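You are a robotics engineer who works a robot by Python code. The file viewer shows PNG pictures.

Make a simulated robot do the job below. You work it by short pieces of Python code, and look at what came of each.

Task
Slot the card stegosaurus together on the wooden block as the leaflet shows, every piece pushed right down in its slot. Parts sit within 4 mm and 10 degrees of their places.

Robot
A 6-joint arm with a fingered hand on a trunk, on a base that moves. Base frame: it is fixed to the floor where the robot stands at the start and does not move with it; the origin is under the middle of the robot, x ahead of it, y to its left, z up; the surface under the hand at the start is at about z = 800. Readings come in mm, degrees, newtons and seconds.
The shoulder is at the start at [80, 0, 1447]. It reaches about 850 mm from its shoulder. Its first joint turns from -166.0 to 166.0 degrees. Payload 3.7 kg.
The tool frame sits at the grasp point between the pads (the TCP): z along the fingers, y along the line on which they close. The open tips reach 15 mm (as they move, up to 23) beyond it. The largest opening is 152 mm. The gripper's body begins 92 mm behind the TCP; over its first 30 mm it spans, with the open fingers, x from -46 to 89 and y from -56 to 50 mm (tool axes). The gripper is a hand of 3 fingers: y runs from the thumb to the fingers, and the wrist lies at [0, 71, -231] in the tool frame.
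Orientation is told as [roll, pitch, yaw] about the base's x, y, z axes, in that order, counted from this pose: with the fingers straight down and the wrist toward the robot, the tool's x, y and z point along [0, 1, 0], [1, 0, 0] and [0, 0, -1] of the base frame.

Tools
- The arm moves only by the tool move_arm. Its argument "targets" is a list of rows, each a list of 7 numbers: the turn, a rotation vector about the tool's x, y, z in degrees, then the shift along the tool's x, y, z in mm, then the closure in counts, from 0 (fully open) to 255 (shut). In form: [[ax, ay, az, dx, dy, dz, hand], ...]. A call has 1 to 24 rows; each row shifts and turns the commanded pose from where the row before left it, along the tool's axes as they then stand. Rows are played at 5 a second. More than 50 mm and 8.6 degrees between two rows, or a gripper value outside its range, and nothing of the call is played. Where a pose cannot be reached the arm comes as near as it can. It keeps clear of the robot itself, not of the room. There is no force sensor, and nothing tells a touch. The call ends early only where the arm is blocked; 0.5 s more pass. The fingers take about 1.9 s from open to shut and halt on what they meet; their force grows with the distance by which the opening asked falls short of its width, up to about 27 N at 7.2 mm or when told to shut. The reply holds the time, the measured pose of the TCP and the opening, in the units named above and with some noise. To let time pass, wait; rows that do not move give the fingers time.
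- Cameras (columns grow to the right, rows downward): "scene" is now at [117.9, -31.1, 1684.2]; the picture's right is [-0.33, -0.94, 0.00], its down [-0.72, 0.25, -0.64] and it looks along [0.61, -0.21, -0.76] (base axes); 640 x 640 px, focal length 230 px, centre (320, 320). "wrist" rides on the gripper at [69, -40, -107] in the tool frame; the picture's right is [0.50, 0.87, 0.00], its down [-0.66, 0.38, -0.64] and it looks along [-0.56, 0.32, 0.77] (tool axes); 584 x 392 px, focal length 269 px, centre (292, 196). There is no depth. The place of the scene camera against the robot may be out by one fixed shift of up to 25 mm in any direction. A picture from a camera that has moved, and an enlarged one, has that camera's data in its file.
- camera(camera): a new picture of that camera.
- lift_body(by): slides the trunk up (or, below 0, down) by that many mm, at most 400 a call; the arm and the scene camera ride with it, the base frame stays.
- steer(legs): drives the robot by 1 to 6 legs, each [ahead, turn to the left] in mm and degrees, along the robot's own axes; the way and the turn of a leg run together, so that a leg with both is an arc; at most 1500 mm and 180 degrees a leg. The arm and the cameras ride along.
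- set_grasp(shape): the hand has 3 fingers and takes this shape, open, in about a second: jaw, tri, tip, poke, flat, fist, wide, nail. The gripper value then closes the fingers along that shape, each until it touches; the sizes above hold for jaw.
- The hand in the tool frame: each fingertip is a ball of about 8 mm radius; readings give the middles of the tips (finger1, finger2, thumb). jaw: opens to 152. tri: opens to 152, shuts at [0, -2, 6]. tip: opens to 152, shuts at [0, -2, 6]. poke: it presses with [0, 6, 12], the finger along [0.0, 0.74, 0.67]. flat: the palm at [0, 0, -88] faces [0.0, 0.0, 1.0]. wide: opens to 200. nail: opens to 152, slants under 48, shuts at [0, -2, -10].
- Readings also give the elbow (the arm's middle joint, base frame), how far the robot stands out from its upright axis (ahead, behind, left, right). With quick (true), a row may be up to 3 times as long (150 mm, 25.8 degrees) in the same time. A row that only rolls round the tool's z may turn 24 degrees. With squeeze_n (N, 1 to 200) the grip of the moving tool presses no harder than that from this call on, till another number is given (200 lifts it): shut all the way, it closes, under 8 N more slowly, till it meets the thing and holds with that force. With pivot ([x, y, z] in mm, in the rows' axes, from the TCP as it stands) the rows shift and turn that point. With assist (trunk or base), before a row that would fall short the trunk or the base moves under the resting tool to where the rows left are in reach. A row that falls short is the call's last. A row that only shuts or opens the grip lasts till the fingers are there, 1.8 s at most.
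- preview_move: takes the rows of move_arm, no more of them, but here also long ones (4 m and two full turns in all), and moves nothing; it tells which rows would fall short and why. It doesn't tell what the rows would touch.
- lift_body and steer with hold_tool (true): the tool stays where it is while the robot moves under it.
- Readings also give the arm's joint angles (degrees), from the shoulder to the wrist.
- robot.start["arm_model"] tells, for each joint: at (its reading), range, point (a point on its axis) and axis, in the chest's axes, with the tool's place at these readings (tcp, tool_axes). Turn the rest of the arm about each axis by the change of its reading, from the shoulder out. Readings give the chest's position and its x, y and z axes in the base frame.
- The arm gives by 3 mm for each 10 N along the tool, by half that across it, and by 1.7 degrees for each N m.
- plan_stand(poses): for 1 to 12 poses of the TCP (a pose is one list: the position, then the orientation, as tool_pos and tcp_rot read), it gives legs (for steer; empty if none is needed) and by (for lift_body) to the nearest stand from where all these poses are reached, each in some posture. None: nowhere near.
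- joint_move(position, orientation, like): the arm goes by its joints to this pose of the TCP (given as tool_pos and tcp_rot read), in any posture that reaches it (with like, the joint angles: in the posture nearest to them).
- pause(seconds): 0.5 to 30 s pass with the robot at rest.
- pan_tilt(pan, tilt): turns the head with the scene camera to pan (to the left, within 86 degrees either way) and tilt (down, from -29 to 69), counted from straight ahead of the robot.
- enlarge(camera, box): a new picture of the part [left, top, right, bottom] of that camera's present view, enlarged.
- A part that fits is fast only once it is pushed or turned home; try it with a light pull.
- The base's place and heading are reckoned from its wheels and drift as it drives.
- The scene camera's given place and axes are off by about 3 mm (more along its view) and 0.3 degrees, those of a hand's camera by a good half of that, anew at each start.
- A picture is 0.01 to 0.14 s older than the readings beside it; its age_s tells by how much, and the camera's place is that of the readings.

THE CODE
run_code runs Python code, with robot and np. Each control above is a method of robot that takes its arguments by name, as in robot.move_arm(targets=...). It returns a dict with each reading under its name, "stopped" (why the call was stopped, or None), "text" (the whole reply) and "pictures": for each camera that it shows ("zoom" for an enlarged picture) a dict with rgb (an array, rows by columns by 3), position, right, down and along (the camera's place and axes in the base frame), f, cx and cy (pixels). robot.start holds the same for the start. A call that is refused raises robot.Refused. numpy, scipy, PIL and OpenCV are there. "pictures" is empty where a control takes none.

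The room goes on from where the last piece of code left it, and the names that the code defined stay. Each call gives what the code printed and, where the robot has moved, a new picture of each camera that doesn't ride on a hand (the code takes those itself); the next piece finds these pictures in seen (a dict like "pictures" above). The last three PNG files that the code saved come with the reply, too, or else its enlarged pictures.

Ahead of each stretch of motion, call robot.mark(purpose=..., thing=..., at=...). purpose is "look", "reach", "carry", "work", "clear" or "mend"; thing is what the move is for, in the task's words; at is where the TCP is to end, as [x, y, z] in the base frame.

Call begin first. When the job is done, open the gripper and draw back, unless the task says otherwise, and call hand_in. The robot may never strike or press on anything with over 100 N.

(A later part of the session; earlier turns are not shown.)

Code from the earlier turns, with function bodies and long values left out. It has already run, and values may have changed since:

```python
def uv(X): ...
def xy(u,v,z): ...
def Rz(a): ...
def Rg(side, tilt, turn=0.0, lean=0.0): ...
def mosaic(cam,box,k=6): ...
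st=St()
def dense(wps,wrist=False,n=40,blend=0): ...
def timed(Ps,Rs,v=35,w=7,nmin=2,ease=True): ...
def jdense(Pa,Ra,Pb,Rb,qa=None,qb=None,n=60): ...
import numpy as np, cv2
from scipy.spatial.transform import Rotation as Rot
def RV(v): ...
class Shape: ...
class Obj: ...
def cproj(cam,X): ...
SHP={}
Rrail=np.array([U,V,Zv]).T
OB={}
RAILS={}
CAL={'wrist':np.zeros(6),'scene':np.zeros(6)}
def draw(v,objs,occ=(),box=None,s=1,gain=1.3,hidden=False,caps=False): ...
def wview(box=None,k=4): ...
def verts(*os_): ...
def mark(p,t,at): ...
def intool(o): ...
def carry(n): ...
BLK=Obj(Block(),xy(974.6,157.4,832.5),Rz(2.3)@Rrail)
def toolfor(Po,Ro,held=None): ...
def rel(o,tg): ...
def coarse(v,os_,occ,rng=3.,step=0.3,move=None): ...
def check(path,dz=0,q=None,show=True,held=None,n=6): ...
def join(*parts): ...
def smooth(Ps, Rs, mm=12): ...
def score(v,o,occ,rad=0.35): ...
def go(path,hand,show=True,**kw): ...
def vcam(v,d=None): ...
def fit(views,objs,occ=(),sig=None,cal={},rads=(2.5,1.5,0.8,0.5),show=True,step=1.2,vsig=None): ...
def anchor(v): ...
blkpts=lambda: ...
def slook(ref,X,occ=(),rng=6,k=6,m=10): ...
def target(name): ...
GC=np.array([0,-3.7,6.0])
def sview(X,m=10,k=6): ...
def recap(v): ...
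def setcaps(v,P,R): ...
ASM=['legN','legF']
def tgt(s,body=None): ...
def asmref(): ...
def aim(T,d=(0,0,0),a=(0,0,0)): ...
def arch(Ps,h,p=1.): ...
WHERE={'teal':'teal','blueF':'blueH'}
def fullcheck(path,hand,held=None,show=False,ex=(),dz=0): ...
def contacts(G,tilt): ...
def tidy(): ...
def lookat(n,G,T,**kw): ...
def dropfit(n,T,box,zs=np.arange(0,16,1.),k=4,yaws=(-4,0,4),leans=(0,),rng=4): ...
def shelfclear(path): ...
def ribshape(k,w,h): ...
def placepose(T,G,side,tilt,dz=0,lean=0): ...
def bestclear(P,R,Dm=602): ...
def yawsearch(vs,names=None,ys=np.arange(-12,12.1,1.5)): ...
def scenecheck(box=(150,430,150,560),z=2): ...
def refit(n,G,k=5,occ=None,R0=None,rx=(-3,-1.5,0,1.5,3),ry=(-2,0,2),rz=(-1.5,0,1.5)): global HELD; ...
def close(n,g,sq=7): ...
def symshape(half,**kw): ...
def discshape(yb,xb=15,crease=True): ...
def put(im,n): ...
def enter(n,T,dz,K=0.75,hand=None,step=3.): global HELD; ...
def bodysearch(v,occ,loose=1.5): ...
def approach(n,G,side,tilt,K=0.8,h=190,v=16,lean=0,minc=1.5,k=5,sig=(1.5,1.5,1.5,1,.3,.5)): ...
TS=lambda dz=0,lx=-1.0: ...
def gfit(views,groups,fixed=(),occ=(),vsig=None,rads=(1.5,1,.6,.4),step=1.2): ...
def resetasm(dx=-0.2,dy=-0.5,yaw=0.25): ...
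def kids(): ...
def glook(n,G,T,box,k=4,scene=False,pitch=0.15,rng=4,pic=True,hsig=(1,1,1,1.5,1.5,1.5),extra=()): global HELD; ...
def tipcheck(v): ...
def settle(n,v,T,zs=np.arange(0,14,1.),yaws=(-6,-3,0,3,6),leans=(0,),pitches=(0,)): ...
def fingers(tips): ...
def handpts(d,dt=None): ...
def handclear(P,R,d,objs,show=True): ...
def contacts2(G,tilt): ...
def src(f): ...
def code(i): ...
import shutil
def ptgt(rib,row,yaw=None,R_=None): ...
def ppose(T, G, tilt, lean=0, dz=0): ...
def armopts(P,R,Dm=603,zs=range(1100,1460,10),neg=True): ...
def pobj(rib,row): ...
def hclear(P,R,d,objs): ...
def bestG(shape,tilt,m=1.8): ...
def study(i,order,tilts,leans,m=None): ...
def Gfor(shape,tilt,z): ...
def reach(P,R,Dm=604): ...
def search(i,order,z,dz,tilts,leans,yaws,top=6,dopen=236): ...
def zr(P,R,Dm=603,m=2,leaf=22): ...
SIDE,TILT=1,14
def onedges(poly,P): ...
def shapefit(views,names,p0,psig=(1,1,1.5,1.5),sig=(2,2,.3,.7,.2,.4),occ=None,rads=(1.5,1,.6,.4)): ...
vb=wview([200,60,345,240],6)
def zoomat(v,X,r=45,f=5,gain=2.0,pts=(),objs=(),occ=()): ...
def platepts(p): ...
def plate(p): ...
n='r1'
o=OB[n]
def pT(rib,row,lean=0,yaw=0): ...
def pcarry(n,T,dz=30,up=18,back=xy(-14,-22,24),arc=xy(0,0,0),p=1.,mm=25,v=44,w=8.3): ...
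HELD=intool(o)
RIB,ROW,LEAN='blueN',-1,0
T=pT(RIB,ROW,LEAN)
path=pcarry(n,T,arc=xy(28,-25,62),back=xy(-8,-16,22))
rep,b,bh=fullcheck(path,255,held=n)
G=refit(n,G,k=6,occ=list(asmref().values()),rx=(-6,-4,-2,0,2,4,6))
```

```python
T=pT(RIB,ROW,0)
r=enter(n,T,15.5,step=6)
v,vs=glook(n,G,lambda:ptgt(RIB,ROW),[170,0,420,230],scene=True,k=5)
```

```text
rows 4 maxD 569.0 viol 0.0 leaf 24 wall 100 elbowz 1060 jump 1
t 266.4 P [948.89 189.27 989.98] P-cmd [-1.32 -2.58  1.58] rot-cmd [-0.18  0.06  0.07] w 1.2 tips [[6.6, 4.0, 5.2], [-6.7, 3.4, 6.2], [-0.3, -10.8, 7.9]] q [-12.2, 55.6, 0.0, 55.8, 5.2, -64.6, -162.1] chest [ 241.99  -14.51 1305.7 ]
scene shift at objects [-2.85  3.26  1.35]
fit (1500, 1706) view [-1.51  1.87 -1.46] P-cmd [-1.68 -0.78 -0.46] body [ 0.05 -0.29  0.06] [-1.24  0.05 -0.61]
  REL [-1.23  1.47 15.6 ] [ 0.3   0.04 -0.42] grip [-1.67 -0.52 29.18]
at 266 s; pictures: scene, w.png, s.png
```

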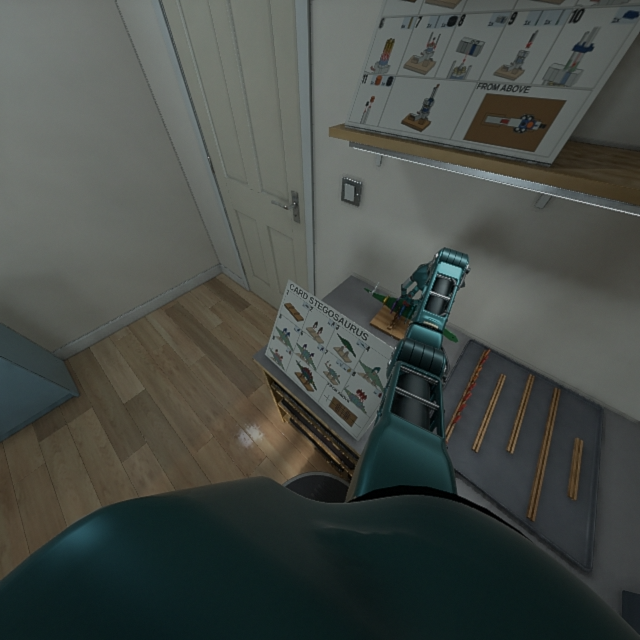

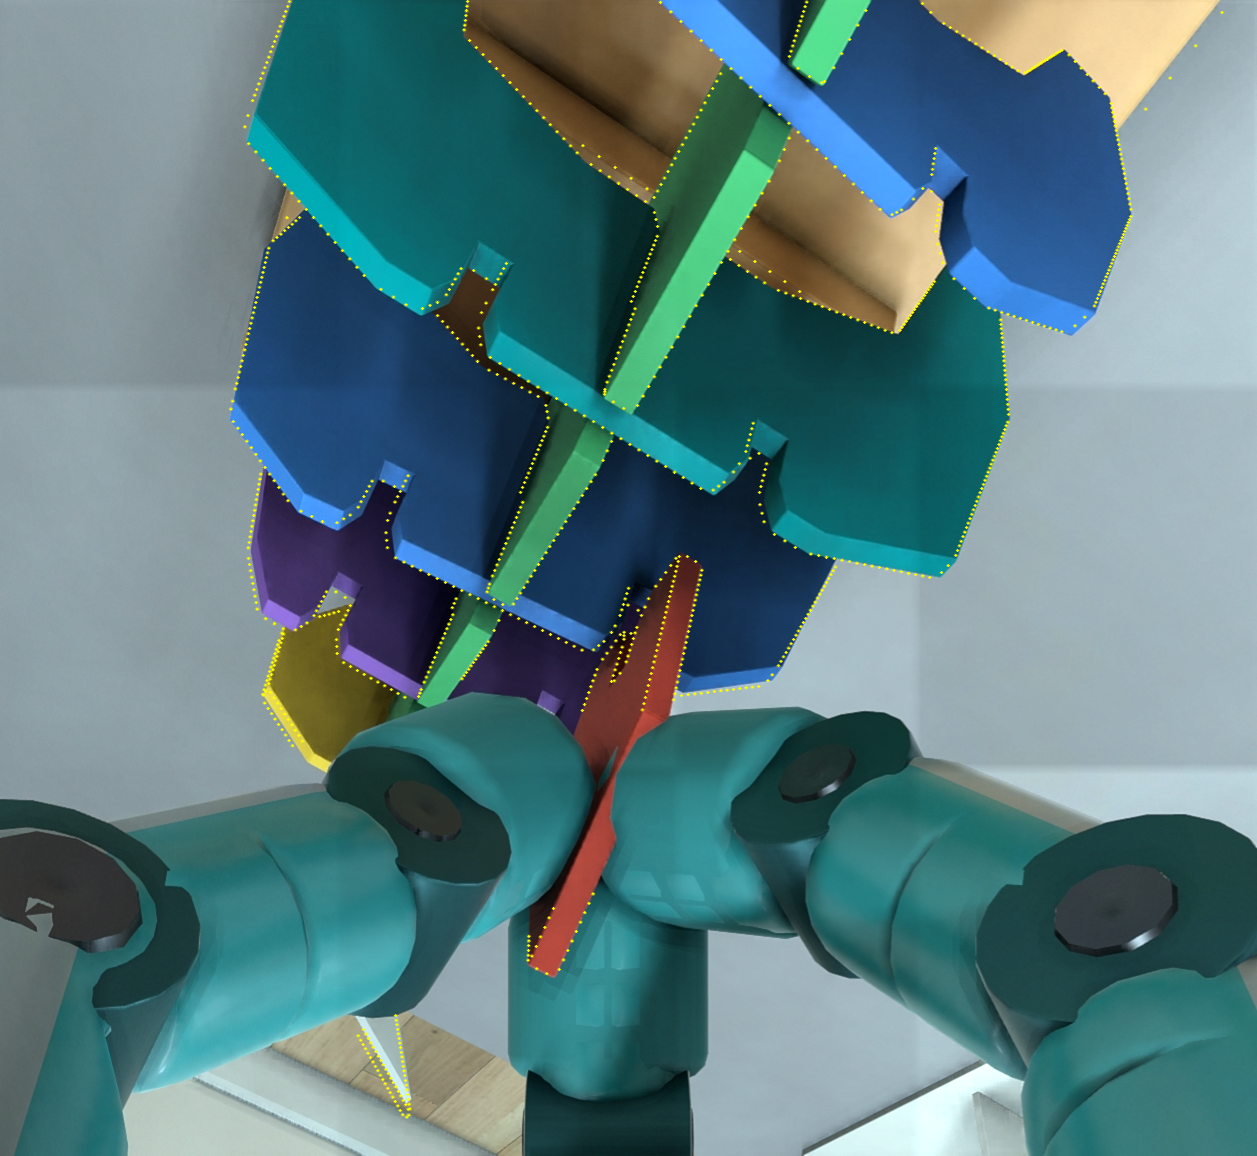

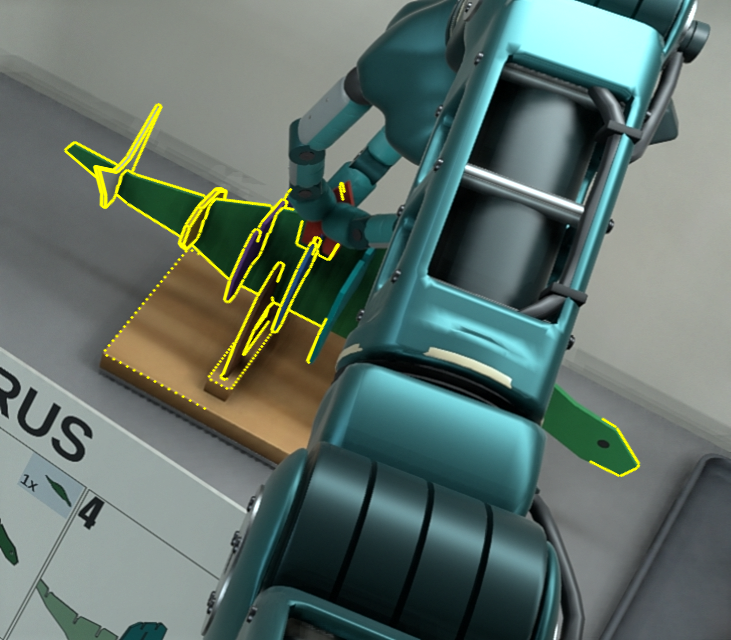

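```python
PLACED={}
def pfit(views,n,rads=(2,1.4,.9,.6,.4),hsig=(1,1,1,1.5,1.5,1.5),free=()):
    v=views[0];b=OB['body'];held=[OB[n]] if n else [];vsig=[[2,2,2,.5,.5,.5] if w_['kind']!='scene' else [4,4,3,.3,.3,.5] for w_ in views]
    fixed=[BLK,OB['legN'],OB['legF']]
    for it in range(2):
        for w_ in views: setcaps(w_,*recap(v))
        groups=[]
        if it==1:
            groups+=[([OB[k]],OB[k].P.copy(),OB[k].R.copy(),[.4,.4,.4,2,2,2.5] if k not in free else [1,1,2,4,4,4]) for k in PLACED if k in ASM]
            groups+=[([OB[k]]+[OB[p] for p,q in PLACED.items() if q[0]==k and p in ASM],OB[k].P.copy(),OB[k].R.copy(),[.25,.25,.25,.6,.6,1.5]) for k in ('purN','blueN','teal','blueF','purF')]
        groups+=[(kids(),b.P.copy(),b.R.copy(),[.7,.5,.1,.5,.15,.35])]+([(held,held[0].P.copy(),held[0].R.copy(),list(hsig))] if n else [])
        y,sd,cnt=gfit(views,groups,fixed=fixed,vsig=vsig,rads=rads if it==0 else (.8,.5,.4))
    return y,sd,cnt
def preport(views,n,rib,row,cnt,sd,pic=True):
    global HELD
    v=views[0];anchor(v);b=OB['body'];allo=list(asmref().values());held=[OB[n]] if n else []
    print('fit',cnt,'view',uv(v['e'][:3]),uv(v['e'][3:]),'P-cmd',uv(st.P-st.Pc),'body',*rel(b,target('body')))
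    print('  ribs',{k:(rel(OB[k],tgt(WHERE[k]))[0][2].round(1),rel(OB[k],tgt(WHERE[k]))[1].round(1).tolist()) for k in ('purN','blueN','teal','blueF','purF')})
    if n: o=OB[n];HELD=intool(o);print('  REL',*rel(o,ptgt(rib,row)),'sd',sd[len(sd)-len(views)-1],'grip',o.R.T@(st.P+st.R@GC-o.P))
    if pic:
        put(draw(v,held+allo,gain=1.5),'w.png')
        if len(views)>1: put(draw(views[1],held+allo,gain=1.5),'s.png')
resetasm(0,0,-0.6);
y,sd,cnt=pfit([v,vs],n);preport([v,vs],n,RIB,ROW,cnt,sd)
```

```text
fit (1674, 1773) view [-1.91  2.19 -0.57] [-0.31 -0.64 -0.22] P-cmd [-1.93 -0.71  0.07] body [ 0.17 -0.24  0.08] [-1.45  0.12 -0.69]
  ribs {'purN': (np.float64(-0.2), [0.2, 0.1, -2.5]), 'blueN': (np.float64(0.1), [0.0, -1.3, 3.8]), 'teal': (np.float64(0.3), [-0.1, 0.1, -0.2]), 'blueF': (np.float64(0.1), [-0.2, -0.1, -7.4]), 'purF': (np.float64(0.0), [-0.0, 0.0, 3.6])}
  REL [-1.    0.65 16.11] [ 1.77  0.26 -0.48] sd [0.53 0.31 0.64 0.25 0.7  0.28] grip [-2.02 -0.63 29.58]
at 266 s; pictures: w.png, s.png
```

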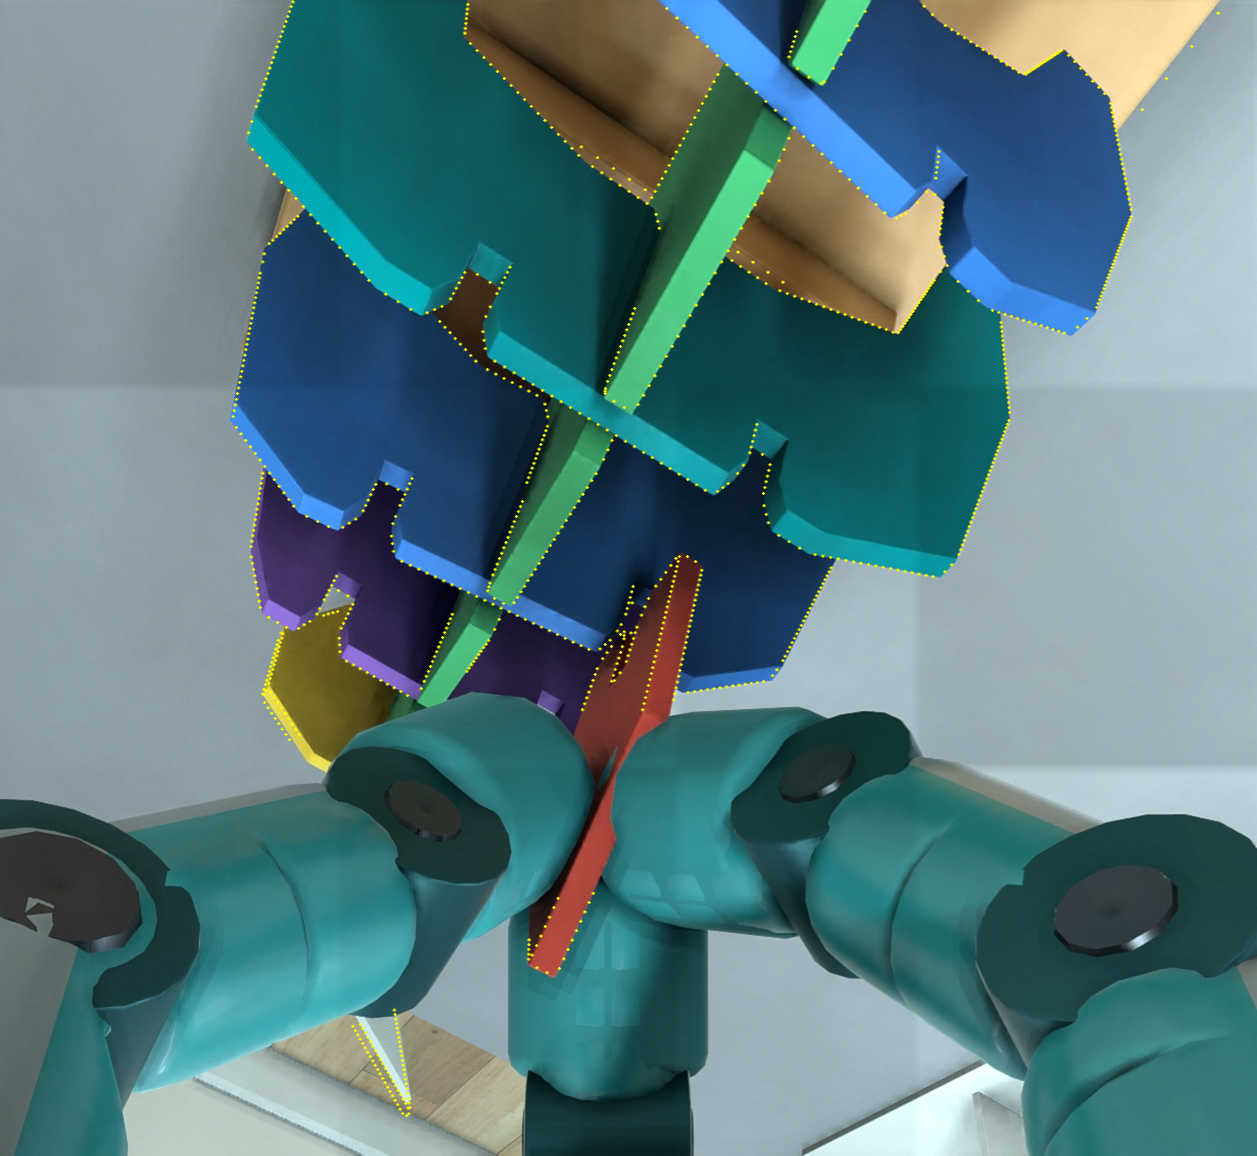

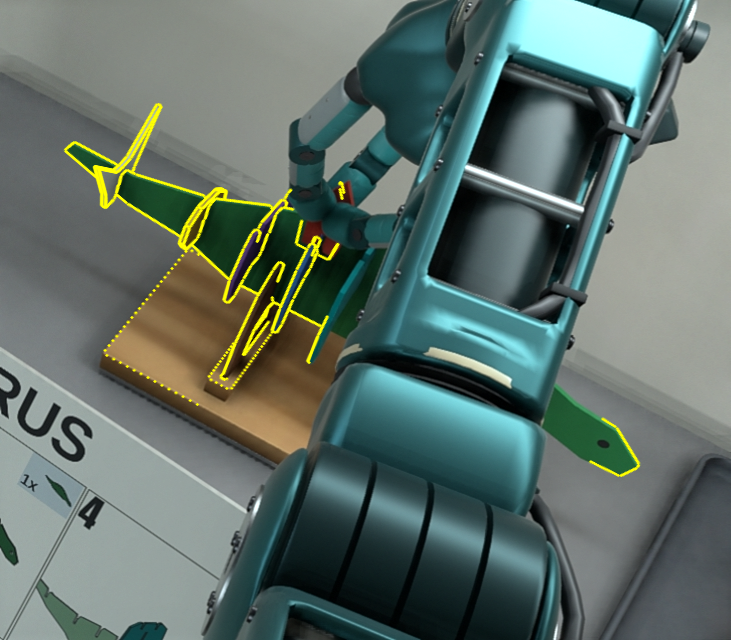

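```python
def plook(n,rib,row,box=(170,0,420,230),k=5,scene=True,rng=3,pic=True,**kw):
    v=wview(list(box),k);st.P,st.R=v['TP'].copy(),v['TR'].copy();held=[OB[n]] if n else []
    if n: carry(n)
    allo=list(asmref().values());P0=[x.P.copy() for x in allo];d=coarse(v,allo,allo+held,rng,0.4)
    for x,p in zip(allo,P0): x.P=p
    v['e']=np.r_[-d,0,0,0];views=[v]
    if n: OB[n].P=OB[n].P-d
    if scene: views.append(slook({'blk':BLK,'body':OB['body']},blkpts()+list(verts(OB['body'])+[0,0,45])+list(verts(OB['body'])),allo+held,rng=7))
    y,sd,cnt=pfit(views,n,**kw);preport(views,n,rib,row,cnt,sd,pic);return views
T=aim(ptgt(RIB,ROW),a=(1.0,0,0))
mark('work','red plate',toolfor(*T)[0]+[0,0,3])
r=enter(n,T,3.5,K=0.9,step=4)
views=plook(n,RIB,ROW)
```

```text
rows 4 maxD 566.7 viol 0.0 leaf 16 wall 102 elbowz 1049 jump 1
t 267.9 P [951.19 191.02 976.01] P-cmd [ 2.07 -0.97  0.18] rot-cmd [0.38 0.71 0.22] w 1.2 tips [[6.6, 4.0, 5.2], [-6.7, 3.4, 6.2], [-0.3, -10.8, 7.9]] q [-12.1, 54.8, 0.0, 54.2, 5.9, -61.7, -163.0] chest [ 241.83  -14.24 1305.7 ]
scene shift at objects [-1.06  3.65  0.61]
fit (1521, 1607) view [-2.36  1.53  0.88] [-0.37 -0.76 -0.16] P-cmd [ 1.07  0.12 -0.05] body [ 0.12 -0.43  0.05] [-0.75  0.13 -0.66]
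  ribs {'purN': (np.float64(-0.2), [0.3, 0.2, -2.3]), 'blueN': (np.float64(0.1), [-0.2, -0.9, 5.1]), 'teal': (np.float64(0.5), [-0.0, 0.0, -0.2]), 'blueF': (np.float64(0.1), [-0.2, -0.1, -7.3]), 'purF': (np.float64(0.0), [-0.0, -0.0, 3.6])}
  REL [-1.45 -0.53  5.67] [ 1.28 -2.19  0.4 ] sd [0.17 0.28 0.23 0.21 0.29 0.47] grip [ 0.93  0.28 27.03]
at 268 s; pictures: scene, w.png, s.png
```

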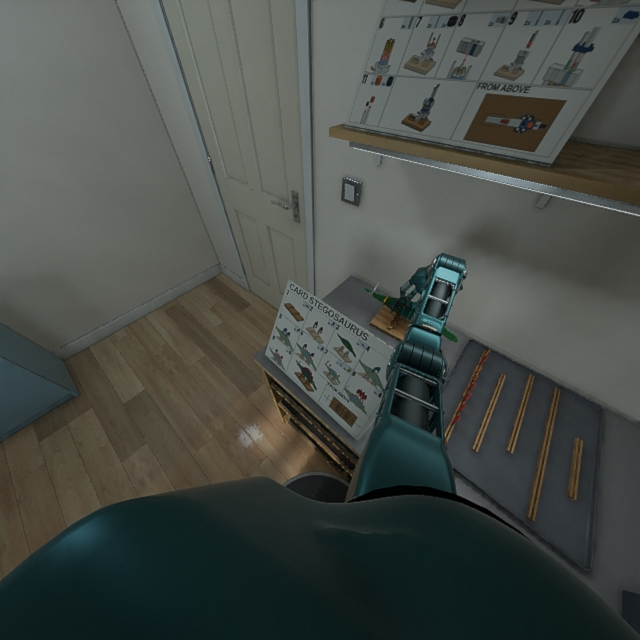

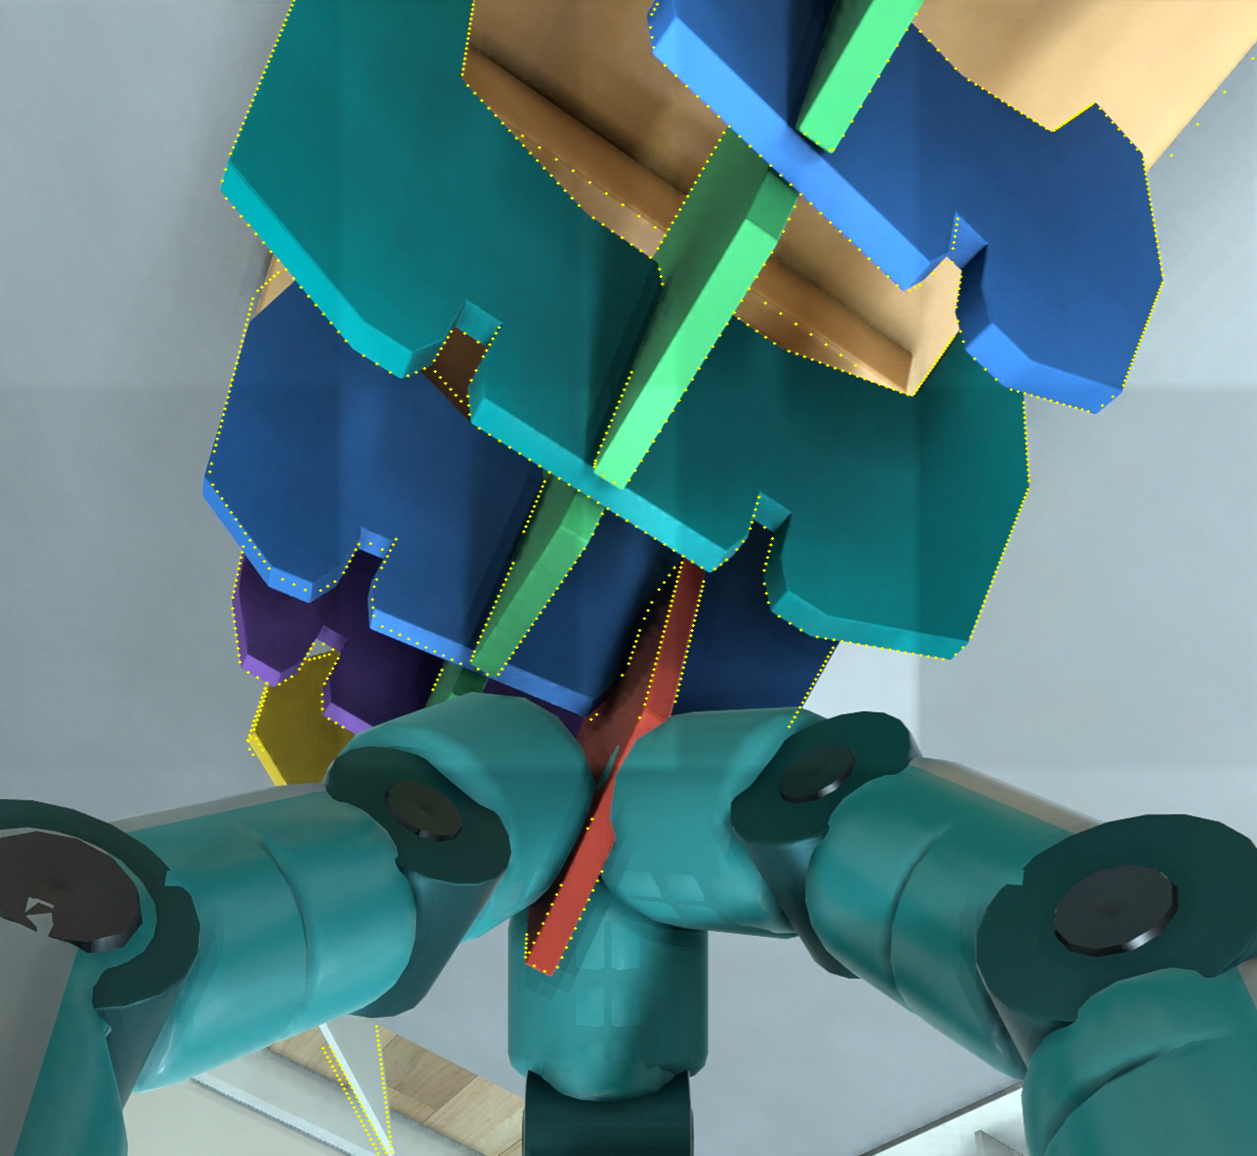

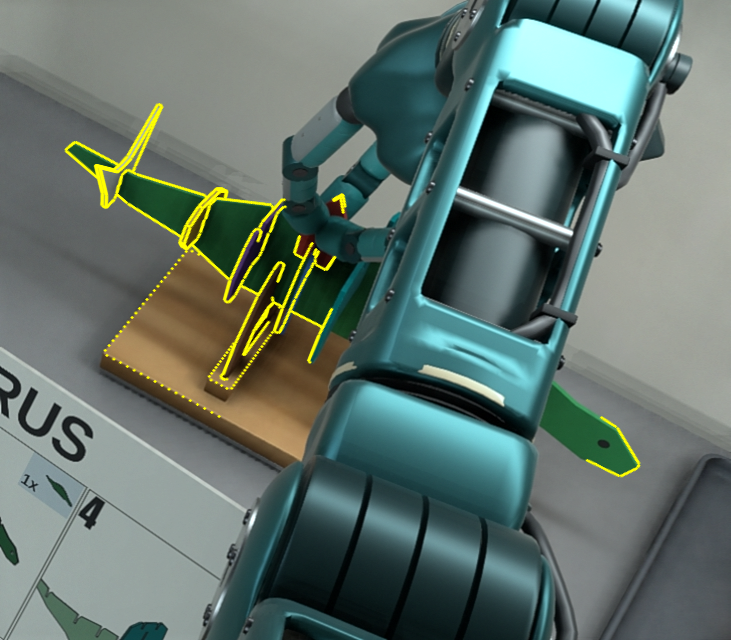

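```python
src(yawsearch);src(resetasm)
y,sd,cnt=None,None,None
# the grip as measured one look earlier
o=OB[n];v0=v
st_P,st_R=recap(v0)
print(G)
Hprev=None
```

```text
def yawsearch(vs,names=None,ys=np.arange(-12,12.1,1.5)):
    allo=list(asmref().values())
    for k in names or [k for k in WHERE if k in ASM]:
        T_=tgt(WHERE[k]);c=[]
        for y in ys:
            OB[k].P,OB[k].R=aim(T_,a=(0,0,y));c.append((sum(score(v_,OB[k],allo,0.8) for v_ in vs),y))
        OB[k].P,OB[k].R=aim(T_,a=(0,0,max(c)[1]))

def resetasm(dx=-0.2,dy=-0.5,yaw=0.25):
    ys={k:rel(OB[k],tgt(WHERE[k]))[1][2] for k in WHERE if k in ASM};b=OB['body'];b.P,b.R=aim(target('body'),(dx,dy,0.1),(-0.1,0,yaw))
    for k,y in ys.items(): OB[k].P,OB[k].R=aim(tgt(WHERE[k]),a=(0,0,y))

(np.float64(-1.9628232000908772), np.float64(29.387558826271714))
at 268 s; pictures: none, as the robot has not moved
```

```python
def heldguess(n,G,tilt,P,R,a=(3.9,0,0),y=-3.1):
    o=OB[n];o.R=R@Rg(1,tilt).T@Rrail@RV(a);o.P=P+R@[0,y,6]-o.R@[G[0],0,G[1]]
Pq,Rq=recap(v);heldguess(n,(-2,29.5),TILT,Pq,Rq,(3.9,2.6,0.8))
OB['blueN'].P,OB['blueN'].R=aim(tgt('blueT'),a=(0,-.5,3.8))
fit([v],{n:o},list(asmref().values()),{'*':[.7,.7,.7,1,1,1]},rads=(1,.6,.4),show=False)
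HELD=(Rq.T@(o.P-Pq),Rq.T@o.R);print('grip',o.R.T@(Pq+Rq@GC-o.P))
H1=HELD
anchor(views[0]);carry(n)
def ribsearch(views,k,held=(),ys=np.arange(-12,12.1,1.),rolls=(-1.5,0,1.5),leans=(-1.5,0,1.5)):
    allo=list(asmref().values())+list(held);T_=tgt(WHERE[k]);c=[];r_=OB[k];kid=[(OB[p],r_.R.T@(OB[p].P-r_.P),r_.R.T@OB[p].R) for p,q in PLACED.items() if q[0]==k and p in ASM]
    def put_(a):
        r_.P,r_.R=aim(T_,a=a)
        for x,p,R in kid: x.P,x.R=r_.P+r_.R@p,r_.R@R
    for y in ys:
        put_((0,0,y));c.append((sum(score(v_,r_,allo,0.9) for v_ in views),y))
    y0=max(c)[1];c=[]
    for y in (y0-1,y0,y0+1):
        for a in leans:
            for b in rolls: put_((a,b,y));c.append((sum(score(v_,r_,allo,0.6) for v_ in views),a,b,y))
    put_(max(c)[1:]);return max(c)
print(ribsearch(views,'blueN',[o]))
y,sd,cnt=pfit(views,n,hsig=(.15,.15,.15,.2,.2,.2),rads=(1,.6,.4));preport(views,n,RIB,ROW,cnt,sd)
```

```text
grip [-1.95 -0.61 29.59]
(13.575757190489538, 0, 0, np.float64(10.0))
fit (1600, 1679) view [-2.39  1.59  0.81] [-0.37 -0.89 -0.1 ] P-cmd [ 1.13  0.14 -0.19] body [ 0.18 -0.71 -0.02] [-0.87  0.15 -0.61]
  ribs {'purN': (np.float64(-0.3), [0.3, 0.2, -2.2]), 'blueN': (np.float64(0.1), [-0.0, -0.2, 9.9]), 'teal': (np.float64(0.5), [0.0, 0.0, -0.2]), 'blueF': (np.float64(0.1), [-0.1, -0.1, -7.3]), 'purF': (np.float64(0.0), [-0.0, -0.0, 3.6])}
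  REL [1.83 0.58 3.08] [ 0.05 -0.51 -0.3 ] sd [0.14 0.13 0.14 0.14 0.19 0.18] grip [-1.95 -0.5  29.47]
at 268 s; pictures: w.png, s.png
```

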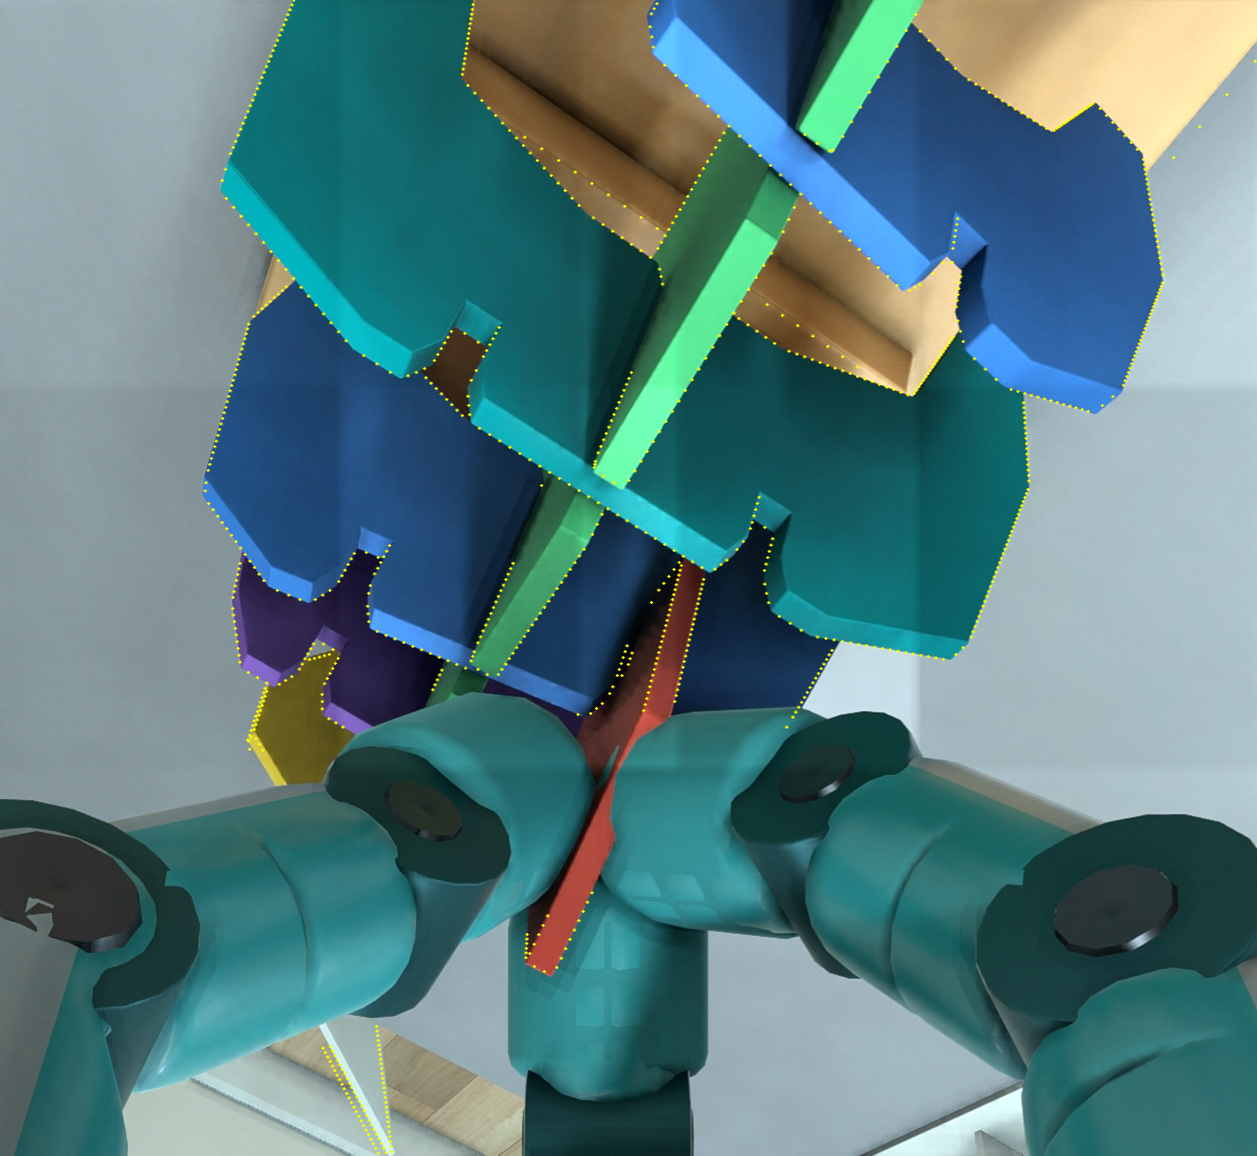

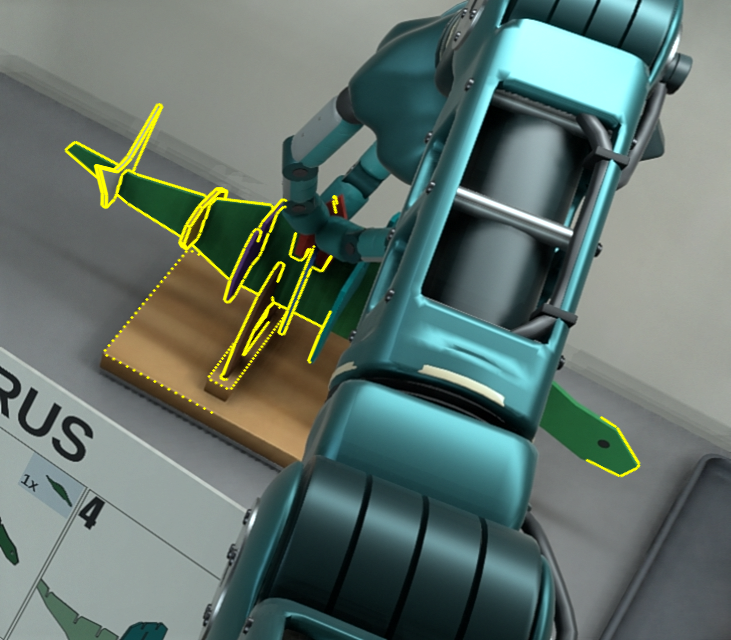

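```python
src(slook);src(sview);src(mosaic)
def szoom(vs,X,objs,r=70,f=5,gain=1.8):
    cam=vcam(vs);c=cproj(cam,X);a=draw(vs,[],gain=gain);x0,y0=int(max(c[0]-r,0)),int(max(c[1]-r,0))
    a=cv2.resize(a[y0:y0+2*r,x0:x0+2*r],None,fx=f,fy=f,interpolation=cv2.INTER_CUBIC);b=a.copy()
    for ob in objs:
        p=ob.shape.p
        for y in (-1.5,1.5):
            q=(cproj(cam,ob.P+np.c_[p[:,0],np.full(len(p),y),p[:,1]]@ob.R.T)-[x0,y0])*f+(f-1)/2
            cv2.polylines(b,[np.round(q*16).astype(np.int32)],True,(255,255,0),1,cv2.LINE_AA,4)
    return np.hstack([a,b])
put(szoom(views[1],o.P+[0,0,10],[o,OB['blueN']]),'s.png')
```

```text
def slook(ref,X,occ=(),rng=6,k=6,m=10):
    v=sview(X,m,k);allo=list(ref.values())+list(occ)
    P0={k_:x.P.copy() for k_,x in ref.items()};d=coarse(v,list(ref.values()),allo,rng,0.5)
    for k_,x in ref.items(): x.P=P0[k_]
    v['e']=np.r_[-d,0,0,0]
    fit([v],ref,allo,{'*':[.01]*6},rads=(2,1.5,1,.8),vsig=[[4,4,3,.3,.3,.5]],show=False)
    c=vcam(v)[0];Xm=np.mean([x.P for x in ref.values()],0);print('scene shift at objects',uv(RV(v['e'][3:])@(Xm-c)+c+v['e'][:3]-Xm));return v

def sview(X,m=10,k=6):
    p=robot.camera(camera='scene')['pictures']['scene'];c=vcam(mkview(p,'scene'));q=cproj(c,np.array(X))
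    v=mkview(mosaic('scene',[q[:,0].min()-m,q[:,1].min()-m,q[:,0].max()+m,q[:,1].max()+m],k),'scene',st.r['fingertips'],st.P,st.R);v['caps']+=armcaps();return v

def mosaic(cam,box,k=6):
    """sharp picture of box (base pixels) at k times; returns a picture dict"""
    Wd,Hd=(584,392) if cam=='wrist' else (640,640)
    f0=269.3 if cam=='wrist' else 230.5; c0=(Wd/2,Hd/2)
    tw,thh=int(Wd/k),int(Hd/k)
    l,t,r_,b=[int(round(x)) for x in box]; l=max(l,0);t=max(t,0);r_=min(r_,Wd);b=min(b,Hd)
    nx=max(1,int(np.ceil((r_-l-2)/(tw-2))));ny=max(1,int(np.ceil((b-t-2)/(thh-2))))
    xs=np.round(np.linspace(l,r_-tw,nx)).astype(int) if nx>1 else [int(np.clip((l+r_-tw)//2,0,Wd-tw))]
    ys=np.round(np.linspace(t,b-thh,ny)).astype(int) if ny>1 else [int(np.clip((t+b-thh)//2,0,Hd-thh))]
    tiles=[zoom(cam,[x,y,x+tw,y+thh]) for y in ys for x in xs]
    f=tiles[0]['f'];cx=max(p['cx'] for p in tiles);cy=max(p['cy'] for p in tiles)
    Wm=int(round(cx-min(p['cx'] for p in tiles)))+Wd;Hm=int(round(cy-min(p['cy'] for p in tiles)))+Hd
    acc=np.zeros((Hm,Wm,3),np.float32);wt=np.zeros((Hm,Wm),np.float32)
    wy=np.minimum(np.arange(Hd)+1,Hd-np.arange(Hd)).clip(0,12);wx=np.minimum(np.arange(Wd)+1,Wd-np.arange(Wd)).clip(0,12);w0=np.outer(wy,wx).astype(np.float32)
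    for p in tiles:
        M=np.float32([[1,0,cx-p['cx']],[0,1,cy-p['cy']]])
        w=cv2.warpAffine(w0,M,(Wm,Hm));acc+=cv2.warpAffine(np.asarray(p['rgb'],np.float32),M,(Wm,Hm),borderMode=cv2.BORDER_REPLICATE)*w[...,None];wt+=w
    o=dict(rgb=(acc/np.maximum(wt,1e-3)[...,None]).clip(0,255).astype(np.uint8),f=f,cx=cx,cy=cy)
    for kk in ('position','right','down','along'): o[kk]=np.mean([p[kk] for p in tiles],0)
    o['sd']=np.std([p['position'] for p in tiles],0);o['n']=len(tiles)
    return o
at 268 s; pictures: s.png
```

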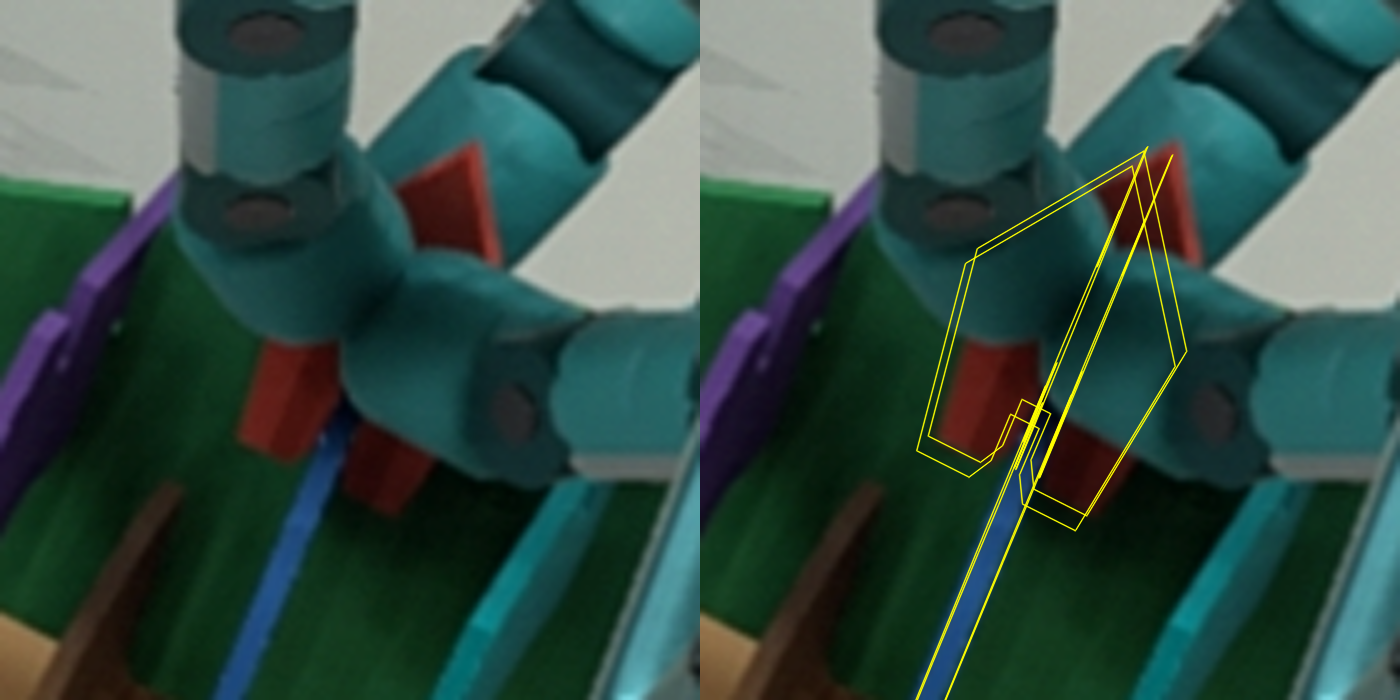

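```python
def szoom(vs,X,objs,r=70,f=5,gain=1.8,hand=None,both=True):
    cam=vcam(vs);c=cproj(cam,X);a=draw(vs,[],gain=gain);x0,y0=int(max(c[0]-r,0)),int(max(c[1]-r,0))
    a=cv2.resize(a[y0:y0+2*r,x0:x0+2*r],None,fx=f,fy=f,interpolation=cv2.INTER_CUBIC);b=a.copy();tr=lambda Y:(cproj(cam,Y)-[x0,y0])*f+(f-1)/2
    for ob in objs:
        p=ob.shape.p
        for y in (-1.5,1.5): cv2.polylines(b,[np.round(tr(ob.P+np.c_[p[:,0],np.full(len(p),y),p[:,1]]@ob.R.T)*16).astype(np.int32)],True,(255,255,0),1,cv2.LINE_AA,4)
    if hand is not None:
        P,R,tips=hand
        for i,(A,B,r_) in enumerate(fingers(tips)):
            if i%3==2: continue
            for q in (A,B)[:1+i%3]:
                Y=P+R@q;z=(Y-cam[0])@cam[1][:,2];cv2.circle(b,tuple(np.round(tr(Y)).astype(int)),int(round(r_*cam[2]/z*f)),(255,0,255),1,cv2.LINE_AA);cv2.circle(b,tuple(np.round(tr(Y)).astype(int)),2,(255,0,255),-1)
    return np.hstack([a,b]) if both else b
TIPS=[[6.6,3.8,6],[-6.6,3.8,6],[0,-11.3,6]]
a=szoom(views[1],o.P+[0,0,25],[o,OB['blueN'],OB['purN']],r=100,f=4,hand=(st.P,st.R,TIPS),both=False)
# same for the look at 16 mm
Pq,Rq=recap(v);oq=Obj(o.shape,Pq+Rq@H1[0],Rq@H1[1],o.col)
b=szoom(vs,oq.P+[0,0,25],[oq,OB['purN']],r=100,f=4,hand=(Pq,Rq,TIPS),both=False)
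put(np.hstack([a,b]),'s.png');print(CAL)
```

```text
{'wrist': array([ 0.44,  0.14,  0.12, -0.04,  0.12,  0.05]), 'scene': array([ -4.44,   9.  , -16.7 ,   0.11,   0.53,   0.42])}
at 268 s; pictures: s.png
```

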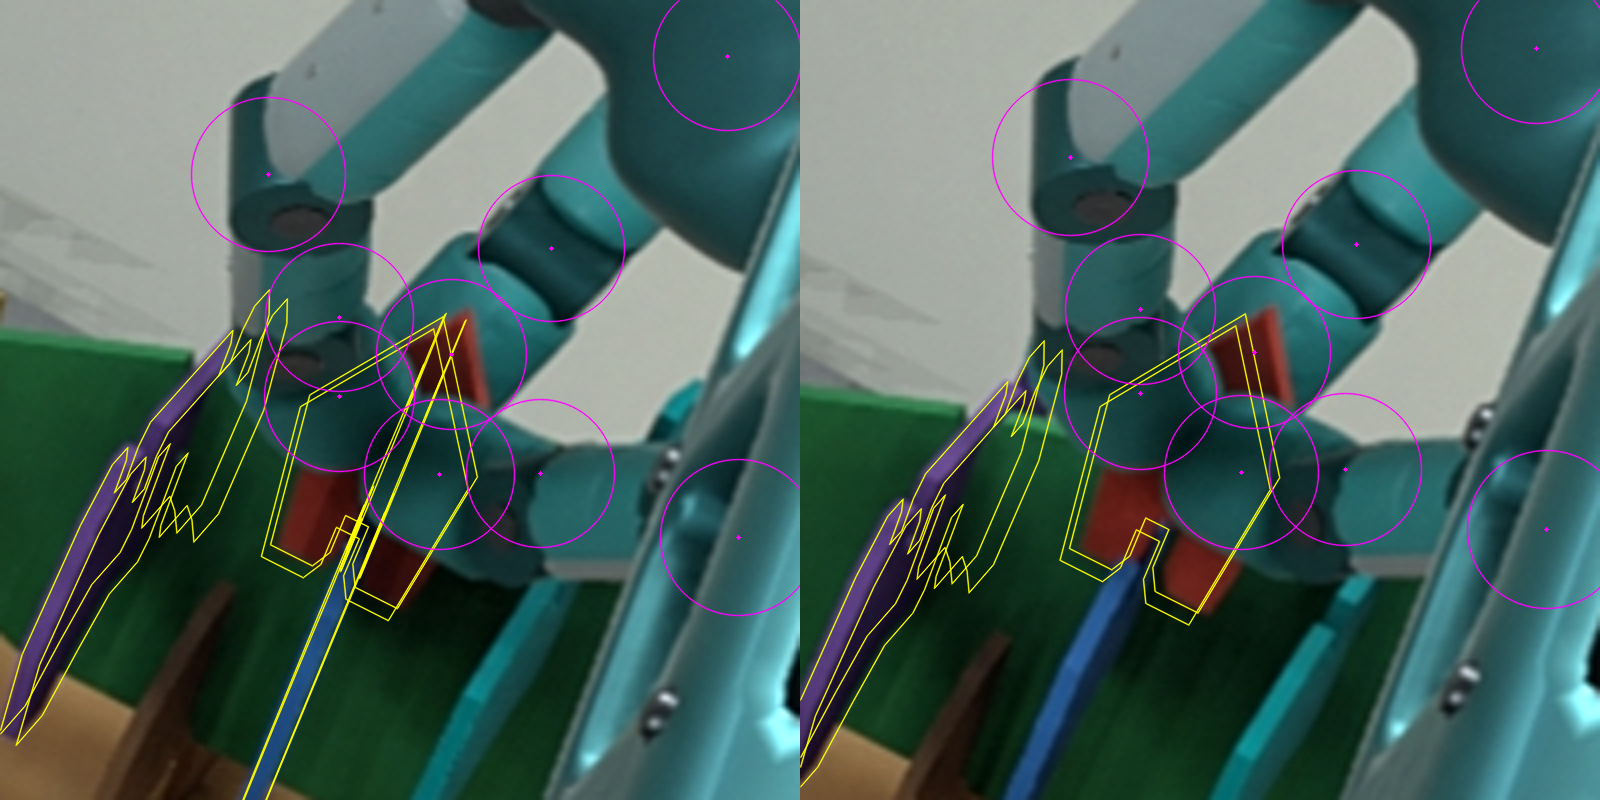

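```python
Pq,Rq=recap(v);ray=Rq@(np.array([69,-40,-107.])-GC);ray/=np.linalg.norm(ray)
o.P,o.R=Pq+Rq@H1[0]+3.5*ray,Rq@H1[1]@RV([0,-1.1,0])
for w_ in (v,vs): setcaps(w_,Pq,Rq)
sv=OB['blueN'].P.copy(),OB['blueN'].R.copy();OB['blueN'].P,OB['blueN'].R=aim(tgt('blueT'),a=(0,-.5,3.8))
p=shapefit([v,vs],[n],(9.9,12.7,18,42,11.5),psig=(.4,.4,.8,.6,.7),sig=(1.5,1.5,1.5,1.5,1.5,1.5),occ=list(asmref().values()),rads=(1.2,.8,.5,.4))
print('grip',o.R.T@(Pq+Rq@GC-o.P),'turned',np.degrees(Rot.from_matrix((Rq@Rg(1,TILT).T@Rrail).T@o.R).as_rotvec()))
H2=(Rq.T@(o.P-Pq),Rq.T@o.R)
a=szoom(vs,o.P+[0,0,14],[o],r=60,f=6,both=False);b=szoom(v,o.P+[0,0,14],[o],r=240,f=1.5,both=False) if False else szoom(v,o.P+[0,0,17],[o],r=240,f=2,both=False)
put(np.hstack([a,cv2.resize(b,(720,720))]),'s.png')
OB['blueN'].P,OB['blueN'].R=sv
```

```text
shape [10.03 12.92 17.96 42.34 11.84] sd [0.09 0.18 0.41 0.35 0.35] [('r1', 164), ('r1', 84)]
   r1 [952.88 192.67 956.05] [ 1.01 -1.68 92.29]
grip [ 1.17  0.25 26.99] turned [4.22 1.68 1.  ]
at 268 s; pictures: s.png
```

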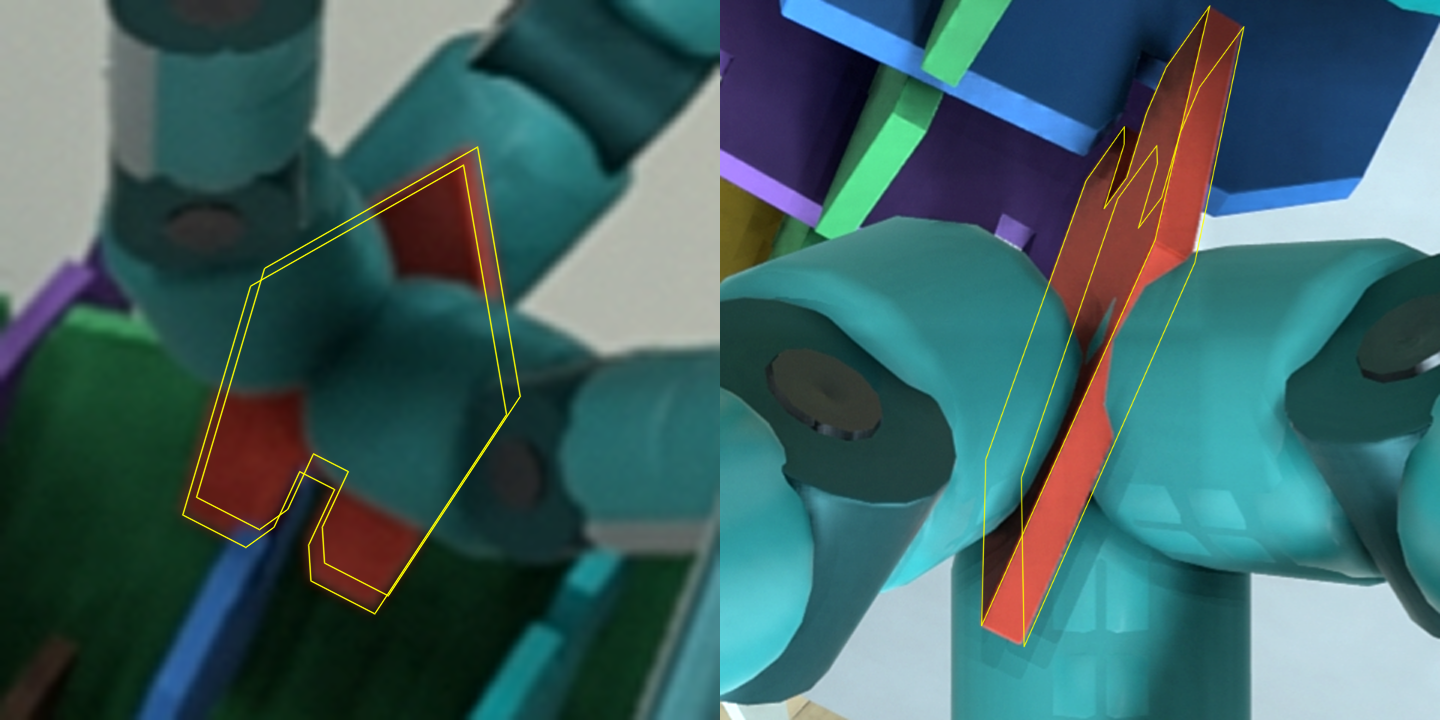

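```python
PR=(10,12.95,18,42.2,11.9)
def plate(p,t=3.0): return Shape([tuple(x) for x in platepts(p)],t=t,crease=True)
allo=[x for k,x in asmref().items() if k!='blueN']
for t in (3.0,2.9,2.8,2.7):
    o.shape=plate(PR,t);o.P,o.R=Pq+Rq@H2[0],Rq@H2[1]
    fit([v,vs],{n:o},allo,{'*':[1.5]*3+[1.5]*3},rads=(.8,.5,.4),show=False);g1=o.R.T@(Pq+Rq@GC-o.P);s1=score(v,o,allo,0.12)
    fit([v],{n:o},allo,{'*':[2.5]*3+[1.5]*3},rads=(.8,.5,.4),show=False)
    print(t,'both',g1,round(s1,2),'wrist only',o.R.T@(Pq+Rq@GC-o.P),np.degrees(Rot.from_matrix((Rq@Rg(1,TILT).T@Rrail).T@o.R).as_rotvec()),round(score(v,o,allo,0.12),2))
    for k,u_ in zip(('r2','r3','r4'),674+42.8*np.arange(2,5)): OB[k].shape=o.shape;OB[k].P=xy(u_-1.5,-110,815);OB[k].R=Rrail.copy()
    ot=Obj(o.shape,xy(715,-110,815),Rrail.copy(),o.col);obs={'t':ot,**{k:OB[k] for k in ('r2','r3','r4')}}
    coarse(vb,list(obs.values()),list(obs.values())+list(RAILS.values()),1.5,0.3)
    fit([vb],obs,list(RAILS.values()),{'*':[3,3,3,.6,.2,.4]},rads=(1.2,.8,.5,.3),show=False);print('    tray',[uv(x.P).round(1).tolist() for x in obs.values()])
```

```text
3.0 both [ 1.18  0.25 26.91] 5.28 wrist only [-0.2  -0.1  28.29] [4.07 2.34 0.82] 5.01
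    tray [[716.1, -109.7, 813.1], [759.8, -109.5, 812.3], [802.2, -109.8, 813.2], [846.1, -110.3, 813.2]]
2.9 both [ 1.18  0.29 26.94] 5.32 wrist only [ 0.55  0.12 27.45] [4.09 2.18 0.87] 5.19
    tray [[716.0, -109.8, 813.2], [759.3, -109.7, 813.0], [802.0, -109.8, 813.5], [845.5, -110.4, 813.6]]
2.8 both [ 1.17  0.32 26.94] 5.33 wrist only [ 1.67  0.45 26.41] [4.19 1.76 0.98] 5.36
    tray [[715.6, -109.9, 813.8], [758.5, -109.9, 813.7], [801.1, -110.0, 814.1], [844.1, -110.6, 814.4]]
2.7 both [ 1.17  0.37 26.98] 5.32 wrist only [ 2.38  0.67 25.75] [4.24 1.54 1.05] 5.32
    tray [[714.8, -110.3, 814.8], [757.2, -110.3, 815.0], [799.7, -110.3, 815.2], [842.2, -111.0, 815.7]]
at 268 s; pictures: none, as the robot has not moved
```

```python
SHP['red']=plate(PR,2.82);SHP['orange']=plate((10,12,11.4,30.1,11.9),2.82)
for k,u_ in zip(('o1','r1','r2','r3','r4','r5','o2','o3','r6','o4'),672.8+42.8*np.arange(10)):
    OB[k].shape=SHP['red' if k[0]=='r' else 'orange']
    if k!='r1': OB[k].P=xy(u_,-110,814.2);OB[k].R=Rrail.copy()
HELD=H2;anchor(views[0]);carry(n)
y,sd,cnt=pfit(views,n,hsig=(.3,.3,.3,.3,.3,.3),rads=(1,.6,.4));preport(views,n,RIB,ROW,cnt,sd,pic=False)
def nominal(rib,row):
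    T_=tgt(WHERE[rib]);return T_[0]+T_[1]@[16*row,0,5],T_[1]@Rz(90)
print('to nominal',*rel(o,nominal(RIB,ROW)))
d,a=rel(o,nominal(RIB,ROW));Tn=nominal(RIB,ROW)
sh=Tn[1]@[0.2-d[0],-d[1]*.7,2.5-d[2]];print(uv(sh),hclear(st.P+sh,st.R,7.3,{k:OB[k] for k in ASM}))
check([(st.Pc+sh,st.Rc)],show=False)
```

```text
fit (1658, 1737) view [-2.28  1.53  0.71] [-0.36 -0.81 -0.14] P-cmd [ 1.19  0.13 -0.22] body [ 0.17 -0.65 -0.07] [-0.81  0.14 -0.64]
  ribs {'purN': (np.float64(-0.3), [0.3, 0.2, -2.2]), 'blueN': (np.float64(0.2), [0.0, -0.2, 9.7]), 'teal': (np.float64(0.5), [0.0, 0.0, -0.2]), 'blueF': (np.float64(0.2), [-0.1, -0.1, -7.2]), 'purF': (np.float64(0.0), [-0.0, -0.0, 3.6])}
  REL [-0.3   0.02  5.35] [ 0.6  -1.96  0.44] sd [0.15 0.2  0.17 0.16 0.2  0.25] grip [ 0.93  0.29 27.01]
to nominal [-3.39 -0.27  5.51] [ 0.44 -1.99  0.44]
[-0.3   3.57 -3.02] (2.8, 'blueN', 0)
  rows 1 maxD 567.9 viol 0.0 leaf 16 wall 102 elbowz 1049 jump 0
at 268 s; pictures: none, as the robot has not moved
```

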